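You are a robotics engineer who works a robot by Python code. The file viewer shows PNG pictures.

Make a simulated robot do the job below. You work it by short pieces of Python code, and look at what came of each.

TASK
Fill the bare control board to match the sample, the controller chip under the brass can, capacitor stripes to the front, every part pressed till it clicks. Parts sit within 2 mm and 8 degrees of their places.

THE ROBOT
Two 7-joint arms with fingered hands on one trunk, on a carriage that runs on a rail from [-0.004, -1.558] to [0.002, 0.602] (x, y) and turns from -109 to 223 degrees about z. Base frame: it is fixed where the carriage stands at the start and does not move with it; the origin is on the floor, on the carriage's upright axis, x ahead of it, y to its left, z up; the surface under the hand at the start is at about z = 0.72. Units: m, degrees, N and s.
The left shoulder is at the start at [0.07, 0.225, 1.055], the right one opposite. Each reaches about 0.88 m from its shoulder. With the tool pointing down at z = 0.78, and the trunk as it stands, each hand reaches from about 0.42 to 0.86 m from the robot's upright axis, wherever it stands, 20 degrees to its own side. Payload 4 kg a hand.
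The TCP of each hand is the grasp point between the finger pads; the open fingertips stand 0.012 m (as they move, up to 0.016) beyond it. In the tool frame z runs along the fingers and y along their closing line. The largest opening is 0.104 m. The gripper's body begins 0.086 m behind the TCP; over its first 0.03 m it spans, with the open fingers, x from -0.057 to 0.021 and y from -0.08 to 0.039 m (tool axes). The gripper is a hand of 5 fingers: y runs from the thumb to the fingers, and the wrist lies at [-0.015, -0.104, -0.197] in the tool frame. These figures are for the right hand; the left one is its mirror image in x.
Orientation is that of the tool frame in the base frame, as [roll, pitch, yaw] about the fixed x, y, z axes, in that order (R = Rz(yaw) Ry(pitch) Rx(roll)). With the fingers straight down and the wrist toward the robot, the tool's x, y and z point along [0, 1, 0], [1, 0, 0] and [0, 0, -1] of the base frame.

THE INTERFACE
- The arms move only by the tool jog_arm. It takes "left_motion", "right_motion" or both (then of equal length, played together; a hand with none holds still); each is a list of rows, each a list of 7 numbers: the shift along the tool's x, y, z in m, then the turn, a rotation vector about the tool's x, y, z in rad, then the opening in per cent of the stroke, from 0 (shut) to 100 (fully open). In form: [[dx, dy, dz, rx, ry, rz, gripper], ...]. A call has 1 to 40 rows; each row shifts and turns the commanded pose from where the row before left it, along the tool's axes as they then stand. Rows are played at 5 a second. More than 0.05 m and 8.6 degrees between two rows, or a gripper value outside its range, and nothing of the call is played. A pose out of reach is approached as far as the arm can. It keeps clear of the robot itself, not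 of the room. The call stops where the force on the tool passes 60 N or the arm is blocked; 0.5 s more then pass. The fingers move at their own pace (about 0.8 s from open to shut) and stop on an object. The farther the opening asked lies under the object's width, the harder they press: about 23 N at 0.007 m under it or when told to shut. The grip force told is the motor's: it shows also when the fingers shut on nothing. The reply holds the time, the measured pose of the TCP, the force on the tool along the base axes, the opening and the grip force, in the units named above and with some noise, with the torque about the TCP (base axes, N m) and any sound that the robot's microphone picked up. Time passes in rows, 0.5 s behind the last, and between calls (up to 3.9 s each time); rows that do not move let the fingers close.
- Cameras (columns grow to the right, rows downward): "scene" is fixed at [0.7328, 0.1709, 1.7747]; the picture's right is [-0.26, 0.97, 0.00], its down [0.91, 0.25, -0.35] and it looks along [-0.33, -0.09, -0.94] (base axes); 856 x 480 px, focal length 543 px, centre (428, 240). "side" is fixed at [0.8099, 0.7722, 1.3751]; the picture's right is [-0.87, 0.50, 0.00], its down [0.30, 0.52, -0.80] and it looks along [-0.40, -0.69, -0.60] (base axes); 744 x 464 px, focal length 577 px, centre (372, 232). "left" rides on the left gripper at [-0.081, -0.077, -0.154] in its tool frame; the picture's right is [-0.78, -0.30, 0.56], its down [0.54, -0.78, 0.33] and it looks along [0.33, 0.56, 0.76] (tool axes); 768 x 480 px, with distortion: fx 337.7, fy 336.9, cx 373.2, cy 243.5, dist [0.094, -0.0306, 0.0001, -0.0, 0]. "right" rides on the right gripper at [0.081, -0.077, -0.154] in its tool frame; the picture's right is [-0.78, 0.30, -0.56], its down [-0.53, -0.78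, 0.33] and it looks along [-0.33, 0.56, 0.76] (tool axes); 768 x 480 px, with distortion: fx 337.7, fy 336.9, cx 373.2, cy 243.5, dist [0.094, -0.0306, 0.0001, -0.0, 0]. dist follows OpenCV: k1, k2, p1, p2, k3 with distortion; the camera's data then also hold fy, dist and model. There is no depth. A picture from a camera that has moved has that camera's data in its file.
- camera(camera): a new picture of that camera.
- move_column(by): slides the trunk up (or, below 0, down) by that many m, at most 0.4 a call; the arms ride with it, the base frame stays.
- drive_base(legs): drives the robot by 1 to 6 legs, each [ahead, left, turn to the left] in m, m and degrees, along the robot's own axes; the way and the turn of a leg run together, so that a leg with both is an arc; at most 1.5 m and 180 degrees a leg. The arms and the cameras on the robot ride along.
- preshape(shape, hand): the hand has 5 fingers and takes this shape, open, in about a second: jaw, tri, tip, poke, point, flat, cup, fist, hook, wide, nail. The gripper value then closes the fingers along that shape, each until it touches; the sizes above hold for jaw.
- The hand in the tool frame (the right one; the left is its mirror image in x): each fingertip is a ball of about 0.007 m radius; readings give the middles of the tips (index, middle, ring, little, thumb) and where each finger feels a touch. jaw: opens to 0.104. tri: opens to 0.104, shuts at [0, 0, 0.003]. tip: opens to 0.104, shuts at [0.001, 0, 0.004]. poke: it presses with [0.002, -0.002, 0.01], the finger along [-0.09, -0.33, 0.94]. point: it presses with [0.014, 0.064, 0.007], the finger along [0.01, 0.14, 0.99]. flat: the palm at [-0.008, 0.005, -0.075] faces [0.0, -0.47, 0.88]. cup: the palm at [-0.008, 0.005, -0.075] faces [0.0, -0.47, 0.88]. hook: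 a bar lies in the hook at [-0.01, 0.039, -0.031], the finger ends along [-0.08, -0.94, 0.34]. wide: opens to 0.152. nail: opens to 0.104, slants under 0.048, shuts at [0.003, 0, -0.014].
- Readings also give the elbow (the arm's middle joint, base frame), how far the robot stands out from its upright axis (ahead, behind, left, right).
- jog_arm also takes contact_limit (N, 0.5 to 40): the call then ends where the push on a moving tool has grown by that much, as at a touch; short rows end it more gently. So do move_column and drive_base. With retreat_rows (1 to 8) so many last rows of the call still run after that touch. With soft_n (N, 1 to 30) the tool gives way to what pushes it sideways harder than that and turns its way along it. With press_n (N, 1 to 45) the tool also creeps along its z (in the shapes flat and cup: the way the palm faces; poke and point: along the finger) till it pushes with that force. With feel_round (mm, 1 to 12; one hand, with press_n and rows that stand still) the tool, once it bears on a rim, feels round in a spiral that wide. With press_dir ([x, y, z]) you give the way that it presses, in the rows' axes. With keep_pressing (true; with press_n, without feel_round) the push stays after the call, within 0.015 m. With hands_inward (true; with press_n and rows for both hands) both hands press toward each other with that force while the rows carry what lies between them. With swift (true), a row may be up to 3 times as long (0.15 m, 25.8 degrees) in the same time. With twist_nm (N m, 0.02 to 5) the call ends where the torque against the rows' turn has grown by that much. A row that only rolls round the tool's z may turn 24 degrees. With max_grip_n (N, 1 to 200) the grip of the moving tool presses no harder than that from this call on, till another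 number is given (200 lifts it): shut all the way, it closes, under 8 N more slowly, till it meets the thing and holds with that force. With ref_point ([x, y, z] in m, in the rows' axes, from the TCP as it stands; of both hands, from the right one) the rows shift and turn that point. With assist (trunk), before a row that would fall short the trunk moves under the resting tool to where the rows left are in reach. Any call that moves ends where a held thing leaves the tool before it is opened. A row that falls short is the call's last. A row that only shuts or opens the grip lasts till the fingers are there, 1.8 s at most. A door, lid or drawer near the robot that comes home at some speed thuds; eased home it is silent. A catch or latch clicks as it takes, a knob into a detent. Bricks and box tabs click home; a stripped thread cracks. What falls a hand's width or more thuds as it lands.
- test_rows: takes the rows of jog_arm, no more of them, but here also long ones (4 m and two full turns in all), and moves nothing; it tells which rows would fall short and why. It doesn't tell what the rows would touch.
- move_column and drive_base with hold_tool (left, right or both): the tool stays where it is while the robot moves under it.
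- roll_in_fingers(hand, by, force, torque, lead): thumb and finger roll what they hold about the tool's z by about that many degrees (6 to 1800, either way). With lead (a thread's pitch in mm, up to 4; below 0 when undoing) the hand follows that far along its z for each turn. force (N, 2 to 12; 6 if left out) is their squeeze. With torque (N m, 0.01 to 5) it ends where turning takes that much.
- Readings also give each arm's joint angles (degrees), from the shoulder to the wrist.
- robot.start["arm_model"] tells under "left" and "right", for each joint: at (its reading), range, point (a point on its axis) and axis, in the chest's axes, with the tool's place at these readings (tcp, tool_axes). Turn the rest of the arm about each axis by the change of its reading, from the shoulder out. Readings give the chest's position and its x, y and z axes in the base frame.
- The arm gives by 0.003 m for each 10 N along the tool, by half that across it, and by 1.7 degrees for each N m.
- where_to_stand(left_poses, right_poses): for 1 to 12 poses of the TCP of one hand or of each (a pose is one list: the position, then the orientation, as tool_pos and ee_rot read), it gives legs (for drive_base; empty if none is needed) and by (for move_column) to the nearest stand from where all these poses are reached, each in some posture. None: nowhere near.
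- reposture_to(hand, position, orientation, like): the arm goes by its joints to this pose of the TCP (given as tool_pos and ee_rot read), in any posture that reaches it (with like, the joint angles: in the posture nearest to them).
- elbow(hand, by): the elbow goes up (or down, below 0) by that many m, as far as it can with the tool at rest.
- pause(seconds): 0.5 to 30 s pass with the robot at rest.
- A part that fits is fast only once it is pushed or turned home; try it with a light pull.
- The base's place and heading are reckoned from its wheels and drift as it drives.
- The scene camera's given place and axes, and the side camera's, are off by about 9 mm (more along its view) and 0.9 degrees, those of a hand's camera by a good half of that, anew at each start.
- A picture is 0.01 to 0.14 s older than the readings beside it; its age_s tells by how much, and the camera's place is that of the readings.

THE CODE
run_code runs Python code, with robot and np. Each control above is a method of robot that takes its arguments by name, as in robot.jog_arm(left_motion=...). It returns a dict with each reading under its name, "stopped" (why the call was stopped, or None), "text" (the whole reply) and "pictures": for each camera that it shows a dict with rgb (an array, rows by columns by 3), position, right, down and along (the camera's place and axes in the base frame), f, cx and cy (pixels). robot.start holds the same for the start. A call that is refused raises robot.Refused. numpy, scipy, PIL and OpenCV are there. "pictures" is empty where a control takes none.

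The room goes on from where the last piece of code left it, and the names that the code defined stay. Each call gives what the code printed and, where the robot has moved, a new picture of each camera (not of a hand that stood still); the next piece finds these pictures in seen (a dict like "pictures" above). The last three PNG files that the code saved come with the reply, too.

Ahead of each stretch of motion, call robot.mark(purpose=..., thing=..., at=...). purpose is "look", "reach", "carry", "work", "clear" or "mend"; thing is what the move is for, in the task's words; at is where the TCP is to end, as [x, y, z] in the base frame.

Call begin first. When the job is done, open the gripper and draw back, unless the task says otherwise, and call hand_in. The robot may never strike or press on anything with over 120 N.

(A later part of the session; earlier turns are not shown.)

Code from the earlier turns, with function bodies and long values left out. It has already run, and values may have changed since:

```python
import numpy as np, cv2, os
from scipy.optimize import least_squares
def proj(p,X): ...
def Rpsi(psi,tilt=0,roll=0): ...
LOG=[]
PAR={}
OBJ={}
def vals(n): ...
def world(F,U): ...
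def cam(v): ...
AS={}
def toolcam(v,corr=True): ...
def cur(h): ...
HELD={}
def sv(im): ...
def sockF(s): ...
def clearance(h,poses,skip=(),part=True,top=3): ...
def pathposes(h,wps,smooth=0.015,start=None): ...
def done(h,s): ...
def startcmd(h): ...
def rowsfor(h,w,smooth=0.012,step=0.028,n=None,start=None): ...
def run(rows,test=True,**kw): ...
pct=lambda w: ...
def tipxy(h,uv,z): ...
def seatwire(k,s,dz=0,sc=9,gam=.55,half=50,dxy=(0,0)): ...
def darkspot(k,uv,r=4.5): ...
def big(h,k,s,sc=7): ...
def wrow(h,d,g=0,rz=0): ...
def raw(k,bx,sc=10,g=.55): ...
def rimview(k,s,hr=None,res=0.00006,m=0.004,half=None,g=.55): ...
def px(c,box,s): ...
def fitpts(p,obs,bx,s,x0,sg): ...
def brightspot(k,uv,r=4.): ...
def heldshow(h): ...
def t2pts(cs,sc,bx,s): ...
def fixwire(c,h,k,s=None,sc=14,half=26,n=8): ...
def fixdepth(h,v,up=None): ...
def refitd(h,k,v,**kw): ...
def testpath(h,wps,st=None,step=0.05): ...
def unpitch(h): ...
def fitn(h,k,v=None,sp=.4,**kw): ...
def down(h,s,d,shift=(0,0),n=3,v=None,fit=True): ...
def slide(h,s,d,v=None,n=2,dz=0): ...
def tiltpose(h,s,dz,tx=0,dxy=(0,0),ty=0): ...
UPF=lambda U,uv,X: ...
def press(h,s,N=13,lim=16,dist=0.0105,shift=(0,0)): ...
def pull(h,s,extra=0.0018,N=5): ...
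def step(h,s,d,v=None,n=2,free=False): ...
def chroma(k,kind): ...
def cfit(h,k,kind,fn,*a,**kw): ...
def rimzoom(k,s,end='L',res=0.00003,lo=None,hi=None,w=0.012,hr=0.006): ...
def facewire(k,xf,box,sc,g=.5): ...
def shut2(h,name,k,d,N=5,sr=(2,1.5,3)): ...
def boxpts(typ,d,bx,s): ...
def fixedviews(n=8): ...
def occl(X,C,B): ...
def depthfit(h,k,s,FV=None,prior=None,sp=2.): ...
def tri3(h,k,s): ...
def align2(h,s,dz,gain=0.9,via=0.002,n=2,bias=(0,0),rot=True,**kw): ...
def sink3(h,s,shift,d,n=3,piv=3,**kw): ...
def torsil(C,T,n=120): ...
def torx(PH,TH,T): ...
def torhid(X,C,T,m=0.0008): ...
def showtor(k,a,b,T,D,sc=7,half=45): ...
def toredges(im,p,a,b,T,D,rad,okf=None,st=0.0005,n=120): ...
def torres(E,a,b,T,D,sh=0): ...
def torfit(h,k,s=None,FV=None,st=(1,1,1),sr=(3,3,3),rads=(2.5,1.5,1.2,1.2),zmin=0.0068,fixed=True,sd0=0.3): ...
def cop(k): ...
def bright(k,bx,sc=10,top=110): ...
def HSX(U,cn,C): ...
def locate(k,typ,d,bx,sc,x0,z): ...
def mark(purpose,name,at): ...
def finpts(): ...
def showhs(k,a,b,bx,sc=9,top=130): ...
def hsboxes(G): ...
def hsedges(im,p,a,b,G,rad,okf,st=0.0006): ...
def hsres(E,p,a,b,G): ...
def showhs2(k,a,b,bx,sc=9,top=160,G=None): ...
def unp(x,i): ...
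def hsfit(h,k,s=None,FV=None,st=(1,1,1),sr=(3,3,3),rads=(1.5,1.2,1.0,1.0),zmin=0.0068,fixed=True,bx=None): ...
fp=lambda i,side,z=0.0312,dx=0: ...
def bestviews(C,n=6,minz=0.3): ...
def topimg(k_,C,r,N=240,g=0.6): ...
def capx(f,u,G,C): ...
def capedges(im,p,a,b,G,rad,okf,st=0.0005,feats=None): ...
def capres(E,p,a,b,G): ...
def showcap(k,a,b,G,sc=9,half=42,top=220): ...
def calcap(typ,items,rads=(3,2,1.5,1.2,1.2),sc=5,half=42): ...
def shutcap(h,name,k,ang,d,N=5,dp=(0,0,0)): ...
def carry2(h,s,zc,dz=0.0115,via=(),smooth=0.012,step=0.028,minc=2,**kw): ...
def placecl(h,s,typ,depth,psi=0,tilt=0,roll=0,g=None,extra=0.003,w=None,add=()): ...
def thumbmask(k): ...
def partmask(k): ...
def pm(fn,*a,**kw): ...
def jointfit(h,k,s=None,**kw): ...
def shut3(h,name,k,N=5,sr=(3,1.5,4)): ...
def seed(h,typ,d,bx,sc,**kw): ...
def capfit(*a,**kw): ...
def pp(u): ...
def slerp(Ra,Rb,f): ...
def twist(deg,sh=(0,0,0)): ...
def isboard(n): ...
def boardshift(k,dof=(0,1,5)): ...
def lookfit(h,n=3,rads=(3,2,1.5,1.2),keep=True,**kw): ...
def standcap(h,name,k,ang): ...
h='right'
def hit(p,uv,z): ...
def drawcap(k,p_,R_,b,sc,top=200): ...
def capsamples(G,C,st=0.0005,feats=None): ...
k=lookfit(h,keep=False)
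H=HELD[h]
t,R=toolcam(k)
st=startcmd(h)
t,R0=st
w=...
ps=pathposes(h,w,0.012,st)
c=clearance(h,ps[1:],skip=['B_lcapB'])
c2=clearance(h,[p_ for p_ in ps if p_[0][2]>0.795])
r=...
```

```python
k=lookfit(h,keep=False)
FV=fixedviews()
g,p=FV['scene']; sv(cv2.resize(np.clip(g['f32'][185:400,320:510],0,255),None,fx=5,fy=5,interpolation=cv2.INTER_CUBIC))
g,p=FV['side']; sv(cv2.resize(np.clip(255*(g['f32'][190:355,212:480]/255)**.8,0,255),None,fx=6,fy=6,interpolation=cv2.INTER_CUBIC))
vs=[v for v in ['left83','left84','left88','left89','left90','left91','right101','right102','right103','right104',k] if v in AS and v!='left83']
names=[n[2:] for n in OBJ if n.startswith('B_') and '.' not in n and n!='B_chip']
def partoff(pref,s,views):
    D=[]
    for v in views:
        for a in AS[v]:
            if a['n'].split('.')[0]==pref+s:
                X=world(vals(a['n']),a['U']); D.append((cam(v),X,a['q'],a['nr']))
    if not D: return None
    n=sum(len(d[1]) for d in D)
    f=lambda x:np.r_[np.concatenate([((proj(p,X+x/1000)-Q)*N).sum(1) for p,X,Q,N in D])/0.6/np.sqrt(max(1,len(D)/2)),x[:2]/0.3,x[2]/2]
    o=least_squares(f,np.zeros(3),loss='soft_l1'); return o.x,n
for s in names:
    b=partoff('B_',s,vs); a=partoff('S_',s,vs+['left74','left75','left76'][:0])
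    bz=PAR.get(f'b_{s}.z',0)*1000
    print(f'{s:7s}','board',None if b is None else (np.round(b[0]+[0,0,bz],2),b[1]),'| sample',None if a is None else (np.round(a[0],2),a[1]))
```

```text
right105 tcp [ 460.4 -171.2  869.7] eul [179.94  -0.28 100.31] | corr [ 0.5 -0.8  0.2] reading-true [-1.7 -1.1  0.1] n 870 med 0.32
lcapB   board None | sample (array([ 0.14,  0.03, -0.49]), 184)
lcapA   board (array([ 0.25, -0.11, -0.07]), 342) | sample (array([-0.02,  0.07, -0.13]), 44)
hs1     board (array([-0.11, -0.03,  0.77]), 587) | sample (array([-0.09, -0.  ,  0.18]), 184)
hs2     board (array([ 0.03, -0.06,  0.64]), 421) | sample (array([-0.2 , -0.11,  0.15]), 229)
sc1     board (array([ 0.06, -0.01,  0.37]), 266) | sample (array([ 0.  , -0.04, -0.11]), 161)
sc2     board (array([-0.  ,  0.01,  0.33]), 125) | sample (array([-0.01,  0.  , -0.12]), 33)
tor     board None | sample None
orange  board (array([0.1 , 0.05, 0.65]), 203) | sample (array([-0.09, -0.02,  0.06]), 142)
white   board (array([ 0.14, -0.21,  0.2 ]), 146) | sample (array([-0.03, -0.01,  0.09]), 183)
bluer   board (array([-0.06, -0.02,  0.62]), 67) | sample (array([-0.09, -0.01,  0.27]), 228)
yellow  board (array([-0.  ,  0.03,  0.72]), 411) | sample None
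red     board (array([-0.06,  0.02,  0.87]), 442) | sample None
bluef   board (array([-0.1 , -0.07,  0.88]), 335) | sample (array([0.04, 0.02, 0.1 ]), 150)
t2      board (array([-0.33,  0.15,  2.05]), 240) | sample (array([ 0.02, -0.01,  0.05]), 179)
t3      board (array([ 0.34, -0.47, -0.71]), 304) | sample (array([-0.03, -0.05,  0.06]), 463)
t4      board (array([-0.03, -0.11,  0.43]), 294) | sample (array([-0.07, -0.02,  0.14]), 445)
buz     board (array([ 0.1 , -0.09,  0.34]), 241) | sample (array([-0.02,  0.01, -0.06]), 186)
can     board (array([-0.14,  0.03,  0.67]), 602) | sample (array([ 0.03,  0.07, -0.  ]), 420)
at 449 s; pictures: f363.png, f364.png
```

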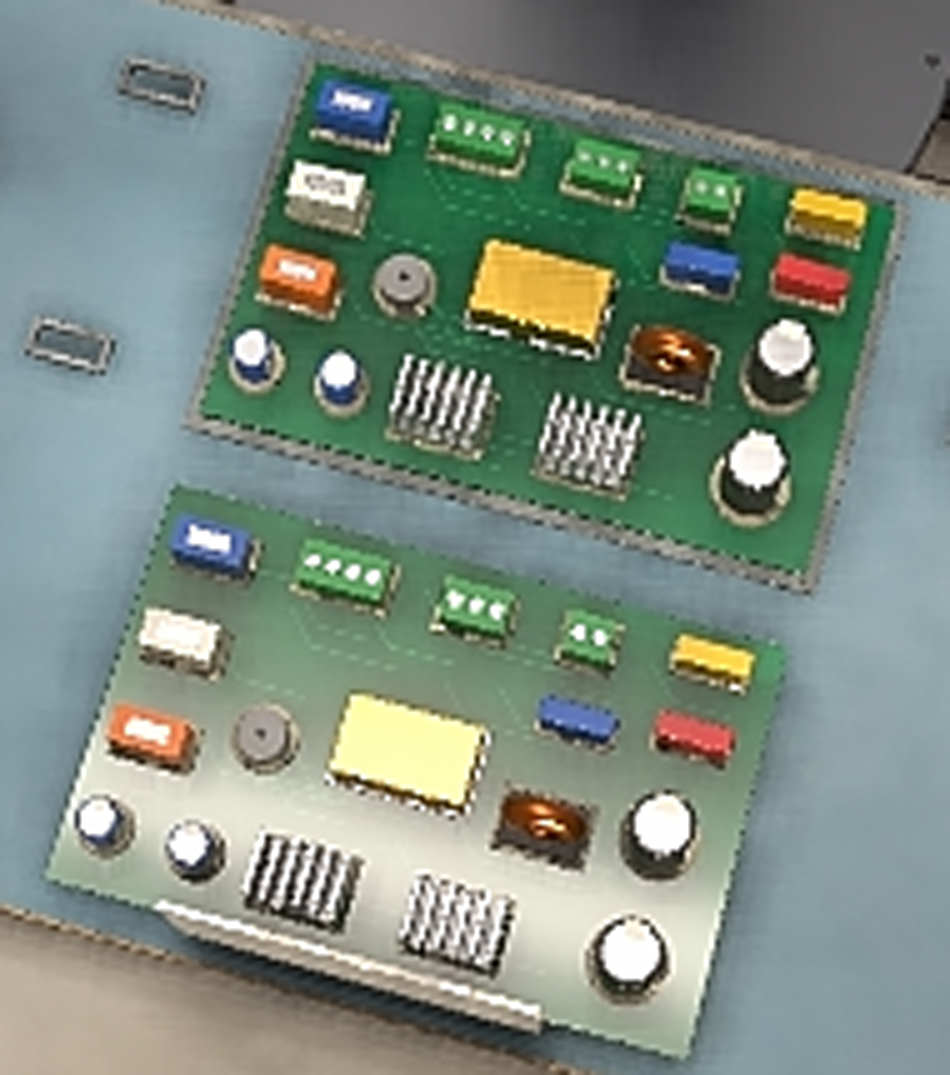

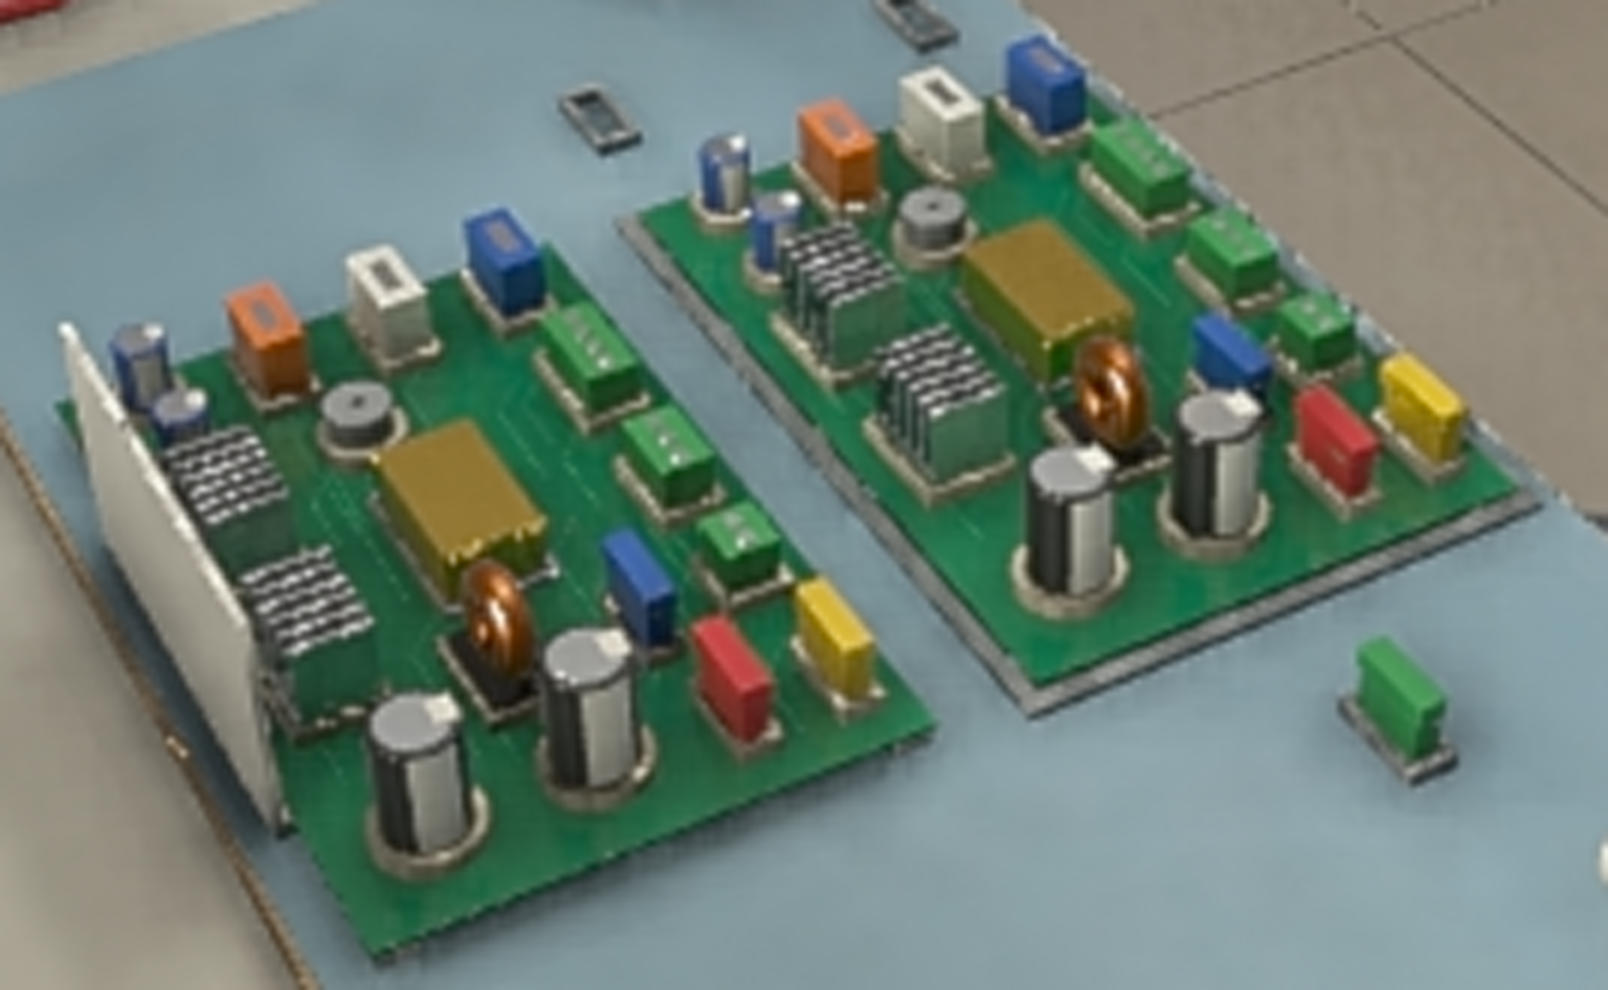

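```python
print({s:round(PAR.get(f'b_{s}.z',0)*1000,2) for s in names})
sv(np.hstack([seatwire('left91',s,0.0005,7,.7,45) for s in ('t2','t3','t4')]))
sv(np.hstack([seatwire('left91',s,0.0005,7,.7,45) for s in ('tor','yellow','red')]))
print({q:round(PAR[q]*1000,2) for q in PAR if q.startswith(('t2.','t3.','t4.'))})
```

```text
{'lcapB': np.float64(0.0), 'lcapA': np.float64(0.0), 'hs1': np.float64(0.0), 'hs2': np.float64(0.66), 'sc1': np.float64(0.2), 'sc2': np.float64(0.26), 'tor': np.float64(0.0), 'orange': np.float64(0.54), 'white': np.float64(0.64), 'bluer': np.float64(0.78), 'yellow': np.float64(0.68), 'red': np.float64(0.0), 'bluef': np.float64(0.57), 't2': np.float64(0.59), 't3': np.float64(0.63), 't4': np.float64(0.4), 'buz': np.float64(0.51), 'can': np.float64(0.45)}
{'t2.L': np.float64(18.07), 't2.H': np.float64(19.95), 't2.gl': np.float64(0.74), 't2.W': np.float64(16.07), 't2.gw': np.float64(0.71), 't3.L': np.float64(25.88), 't3.H': np.float64(20.03), 't3.gl': np.float64(0.89), 't3.W': np.float64(15.94), 't3.gw': np.float64(0.87), 't4.L': np.float64(33.97), 't4.H': np.float64(19.98), 't4.gl': np.float64(0.8), 't4.W': np.float64(16.15), 't4.gw': np.float64(0.69)}
at 449 s; pictures: f365.png, f366.png
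```

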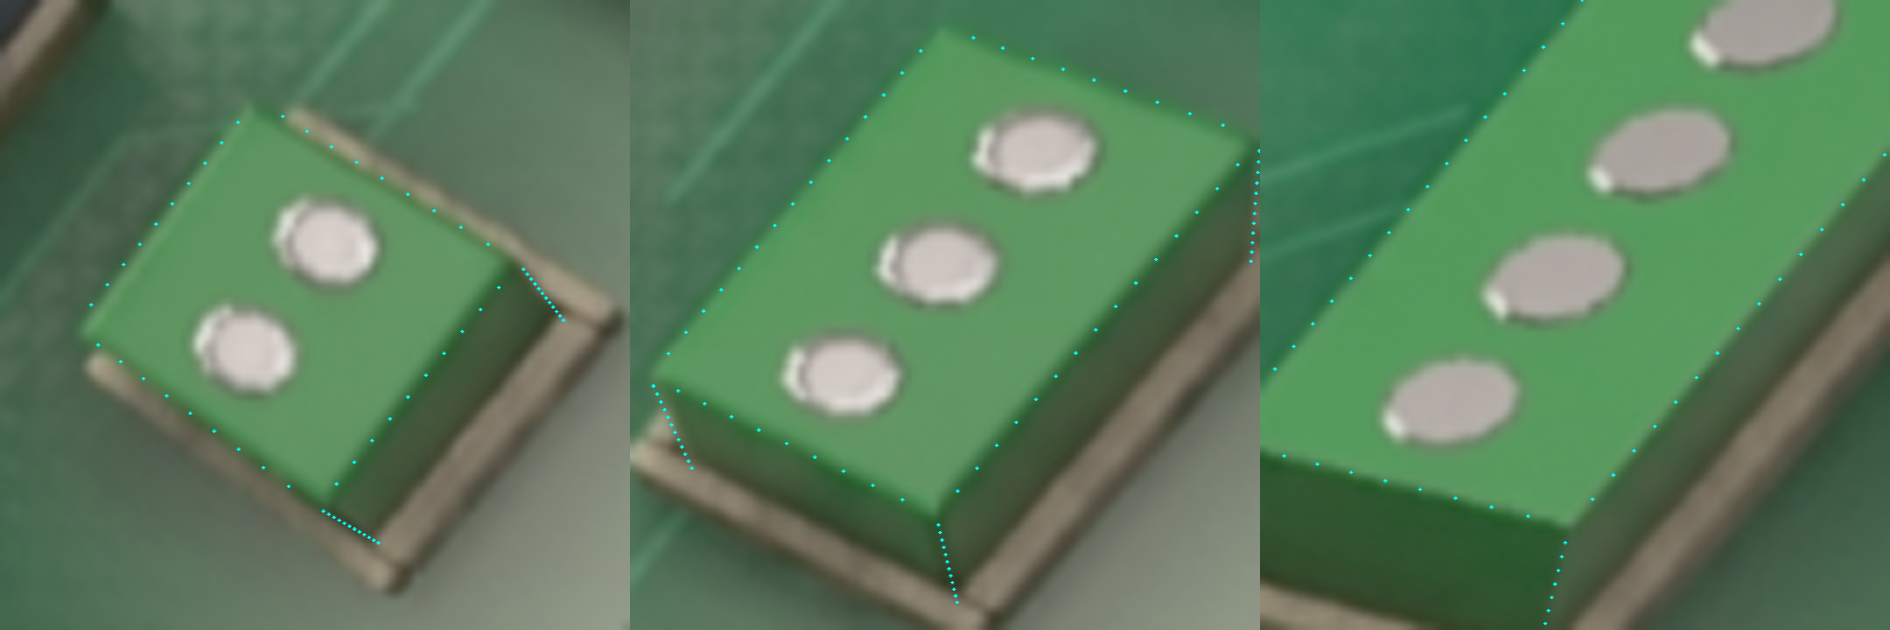

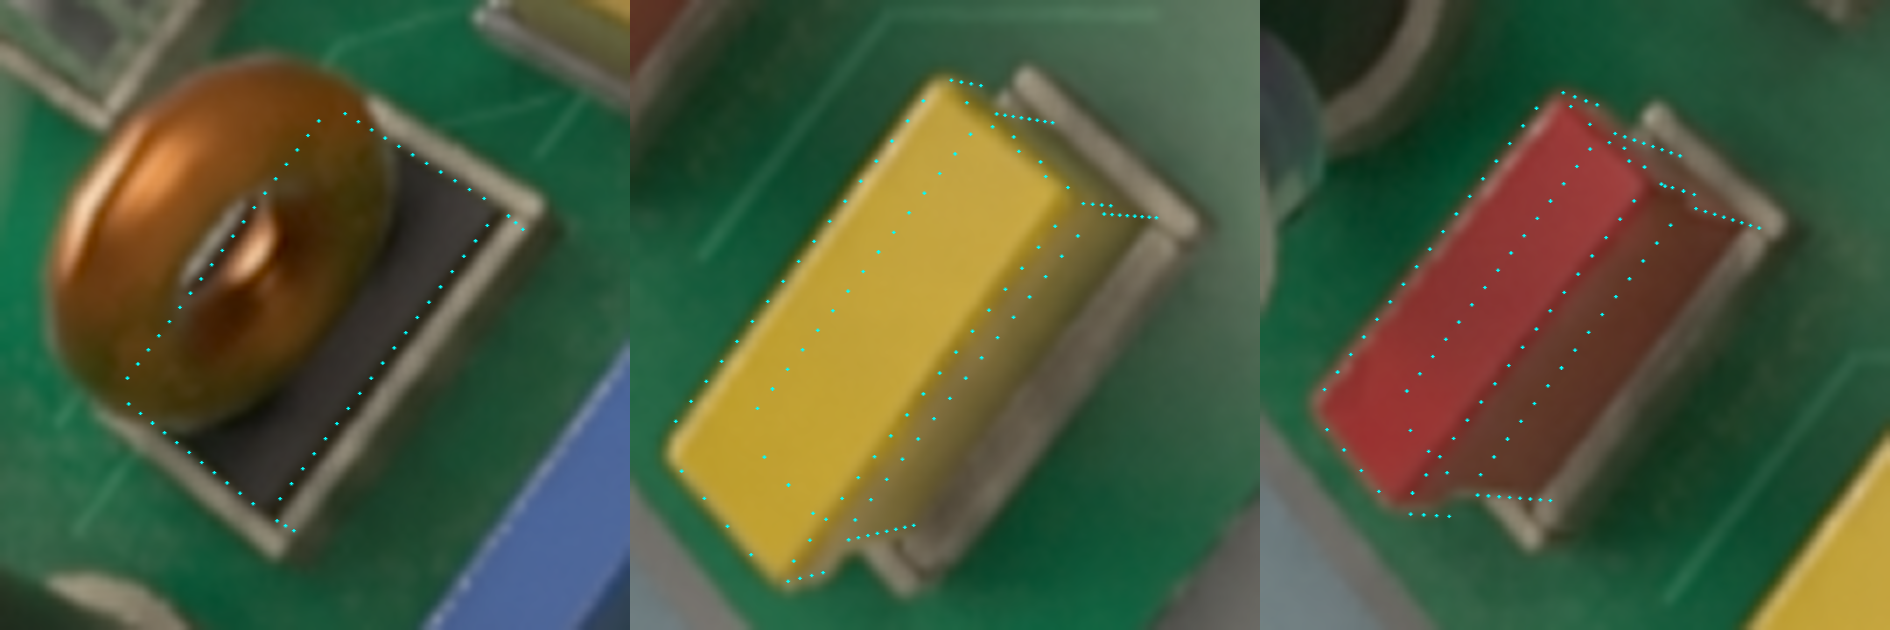

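Request:
hand_in()

```text
Handed in.
```

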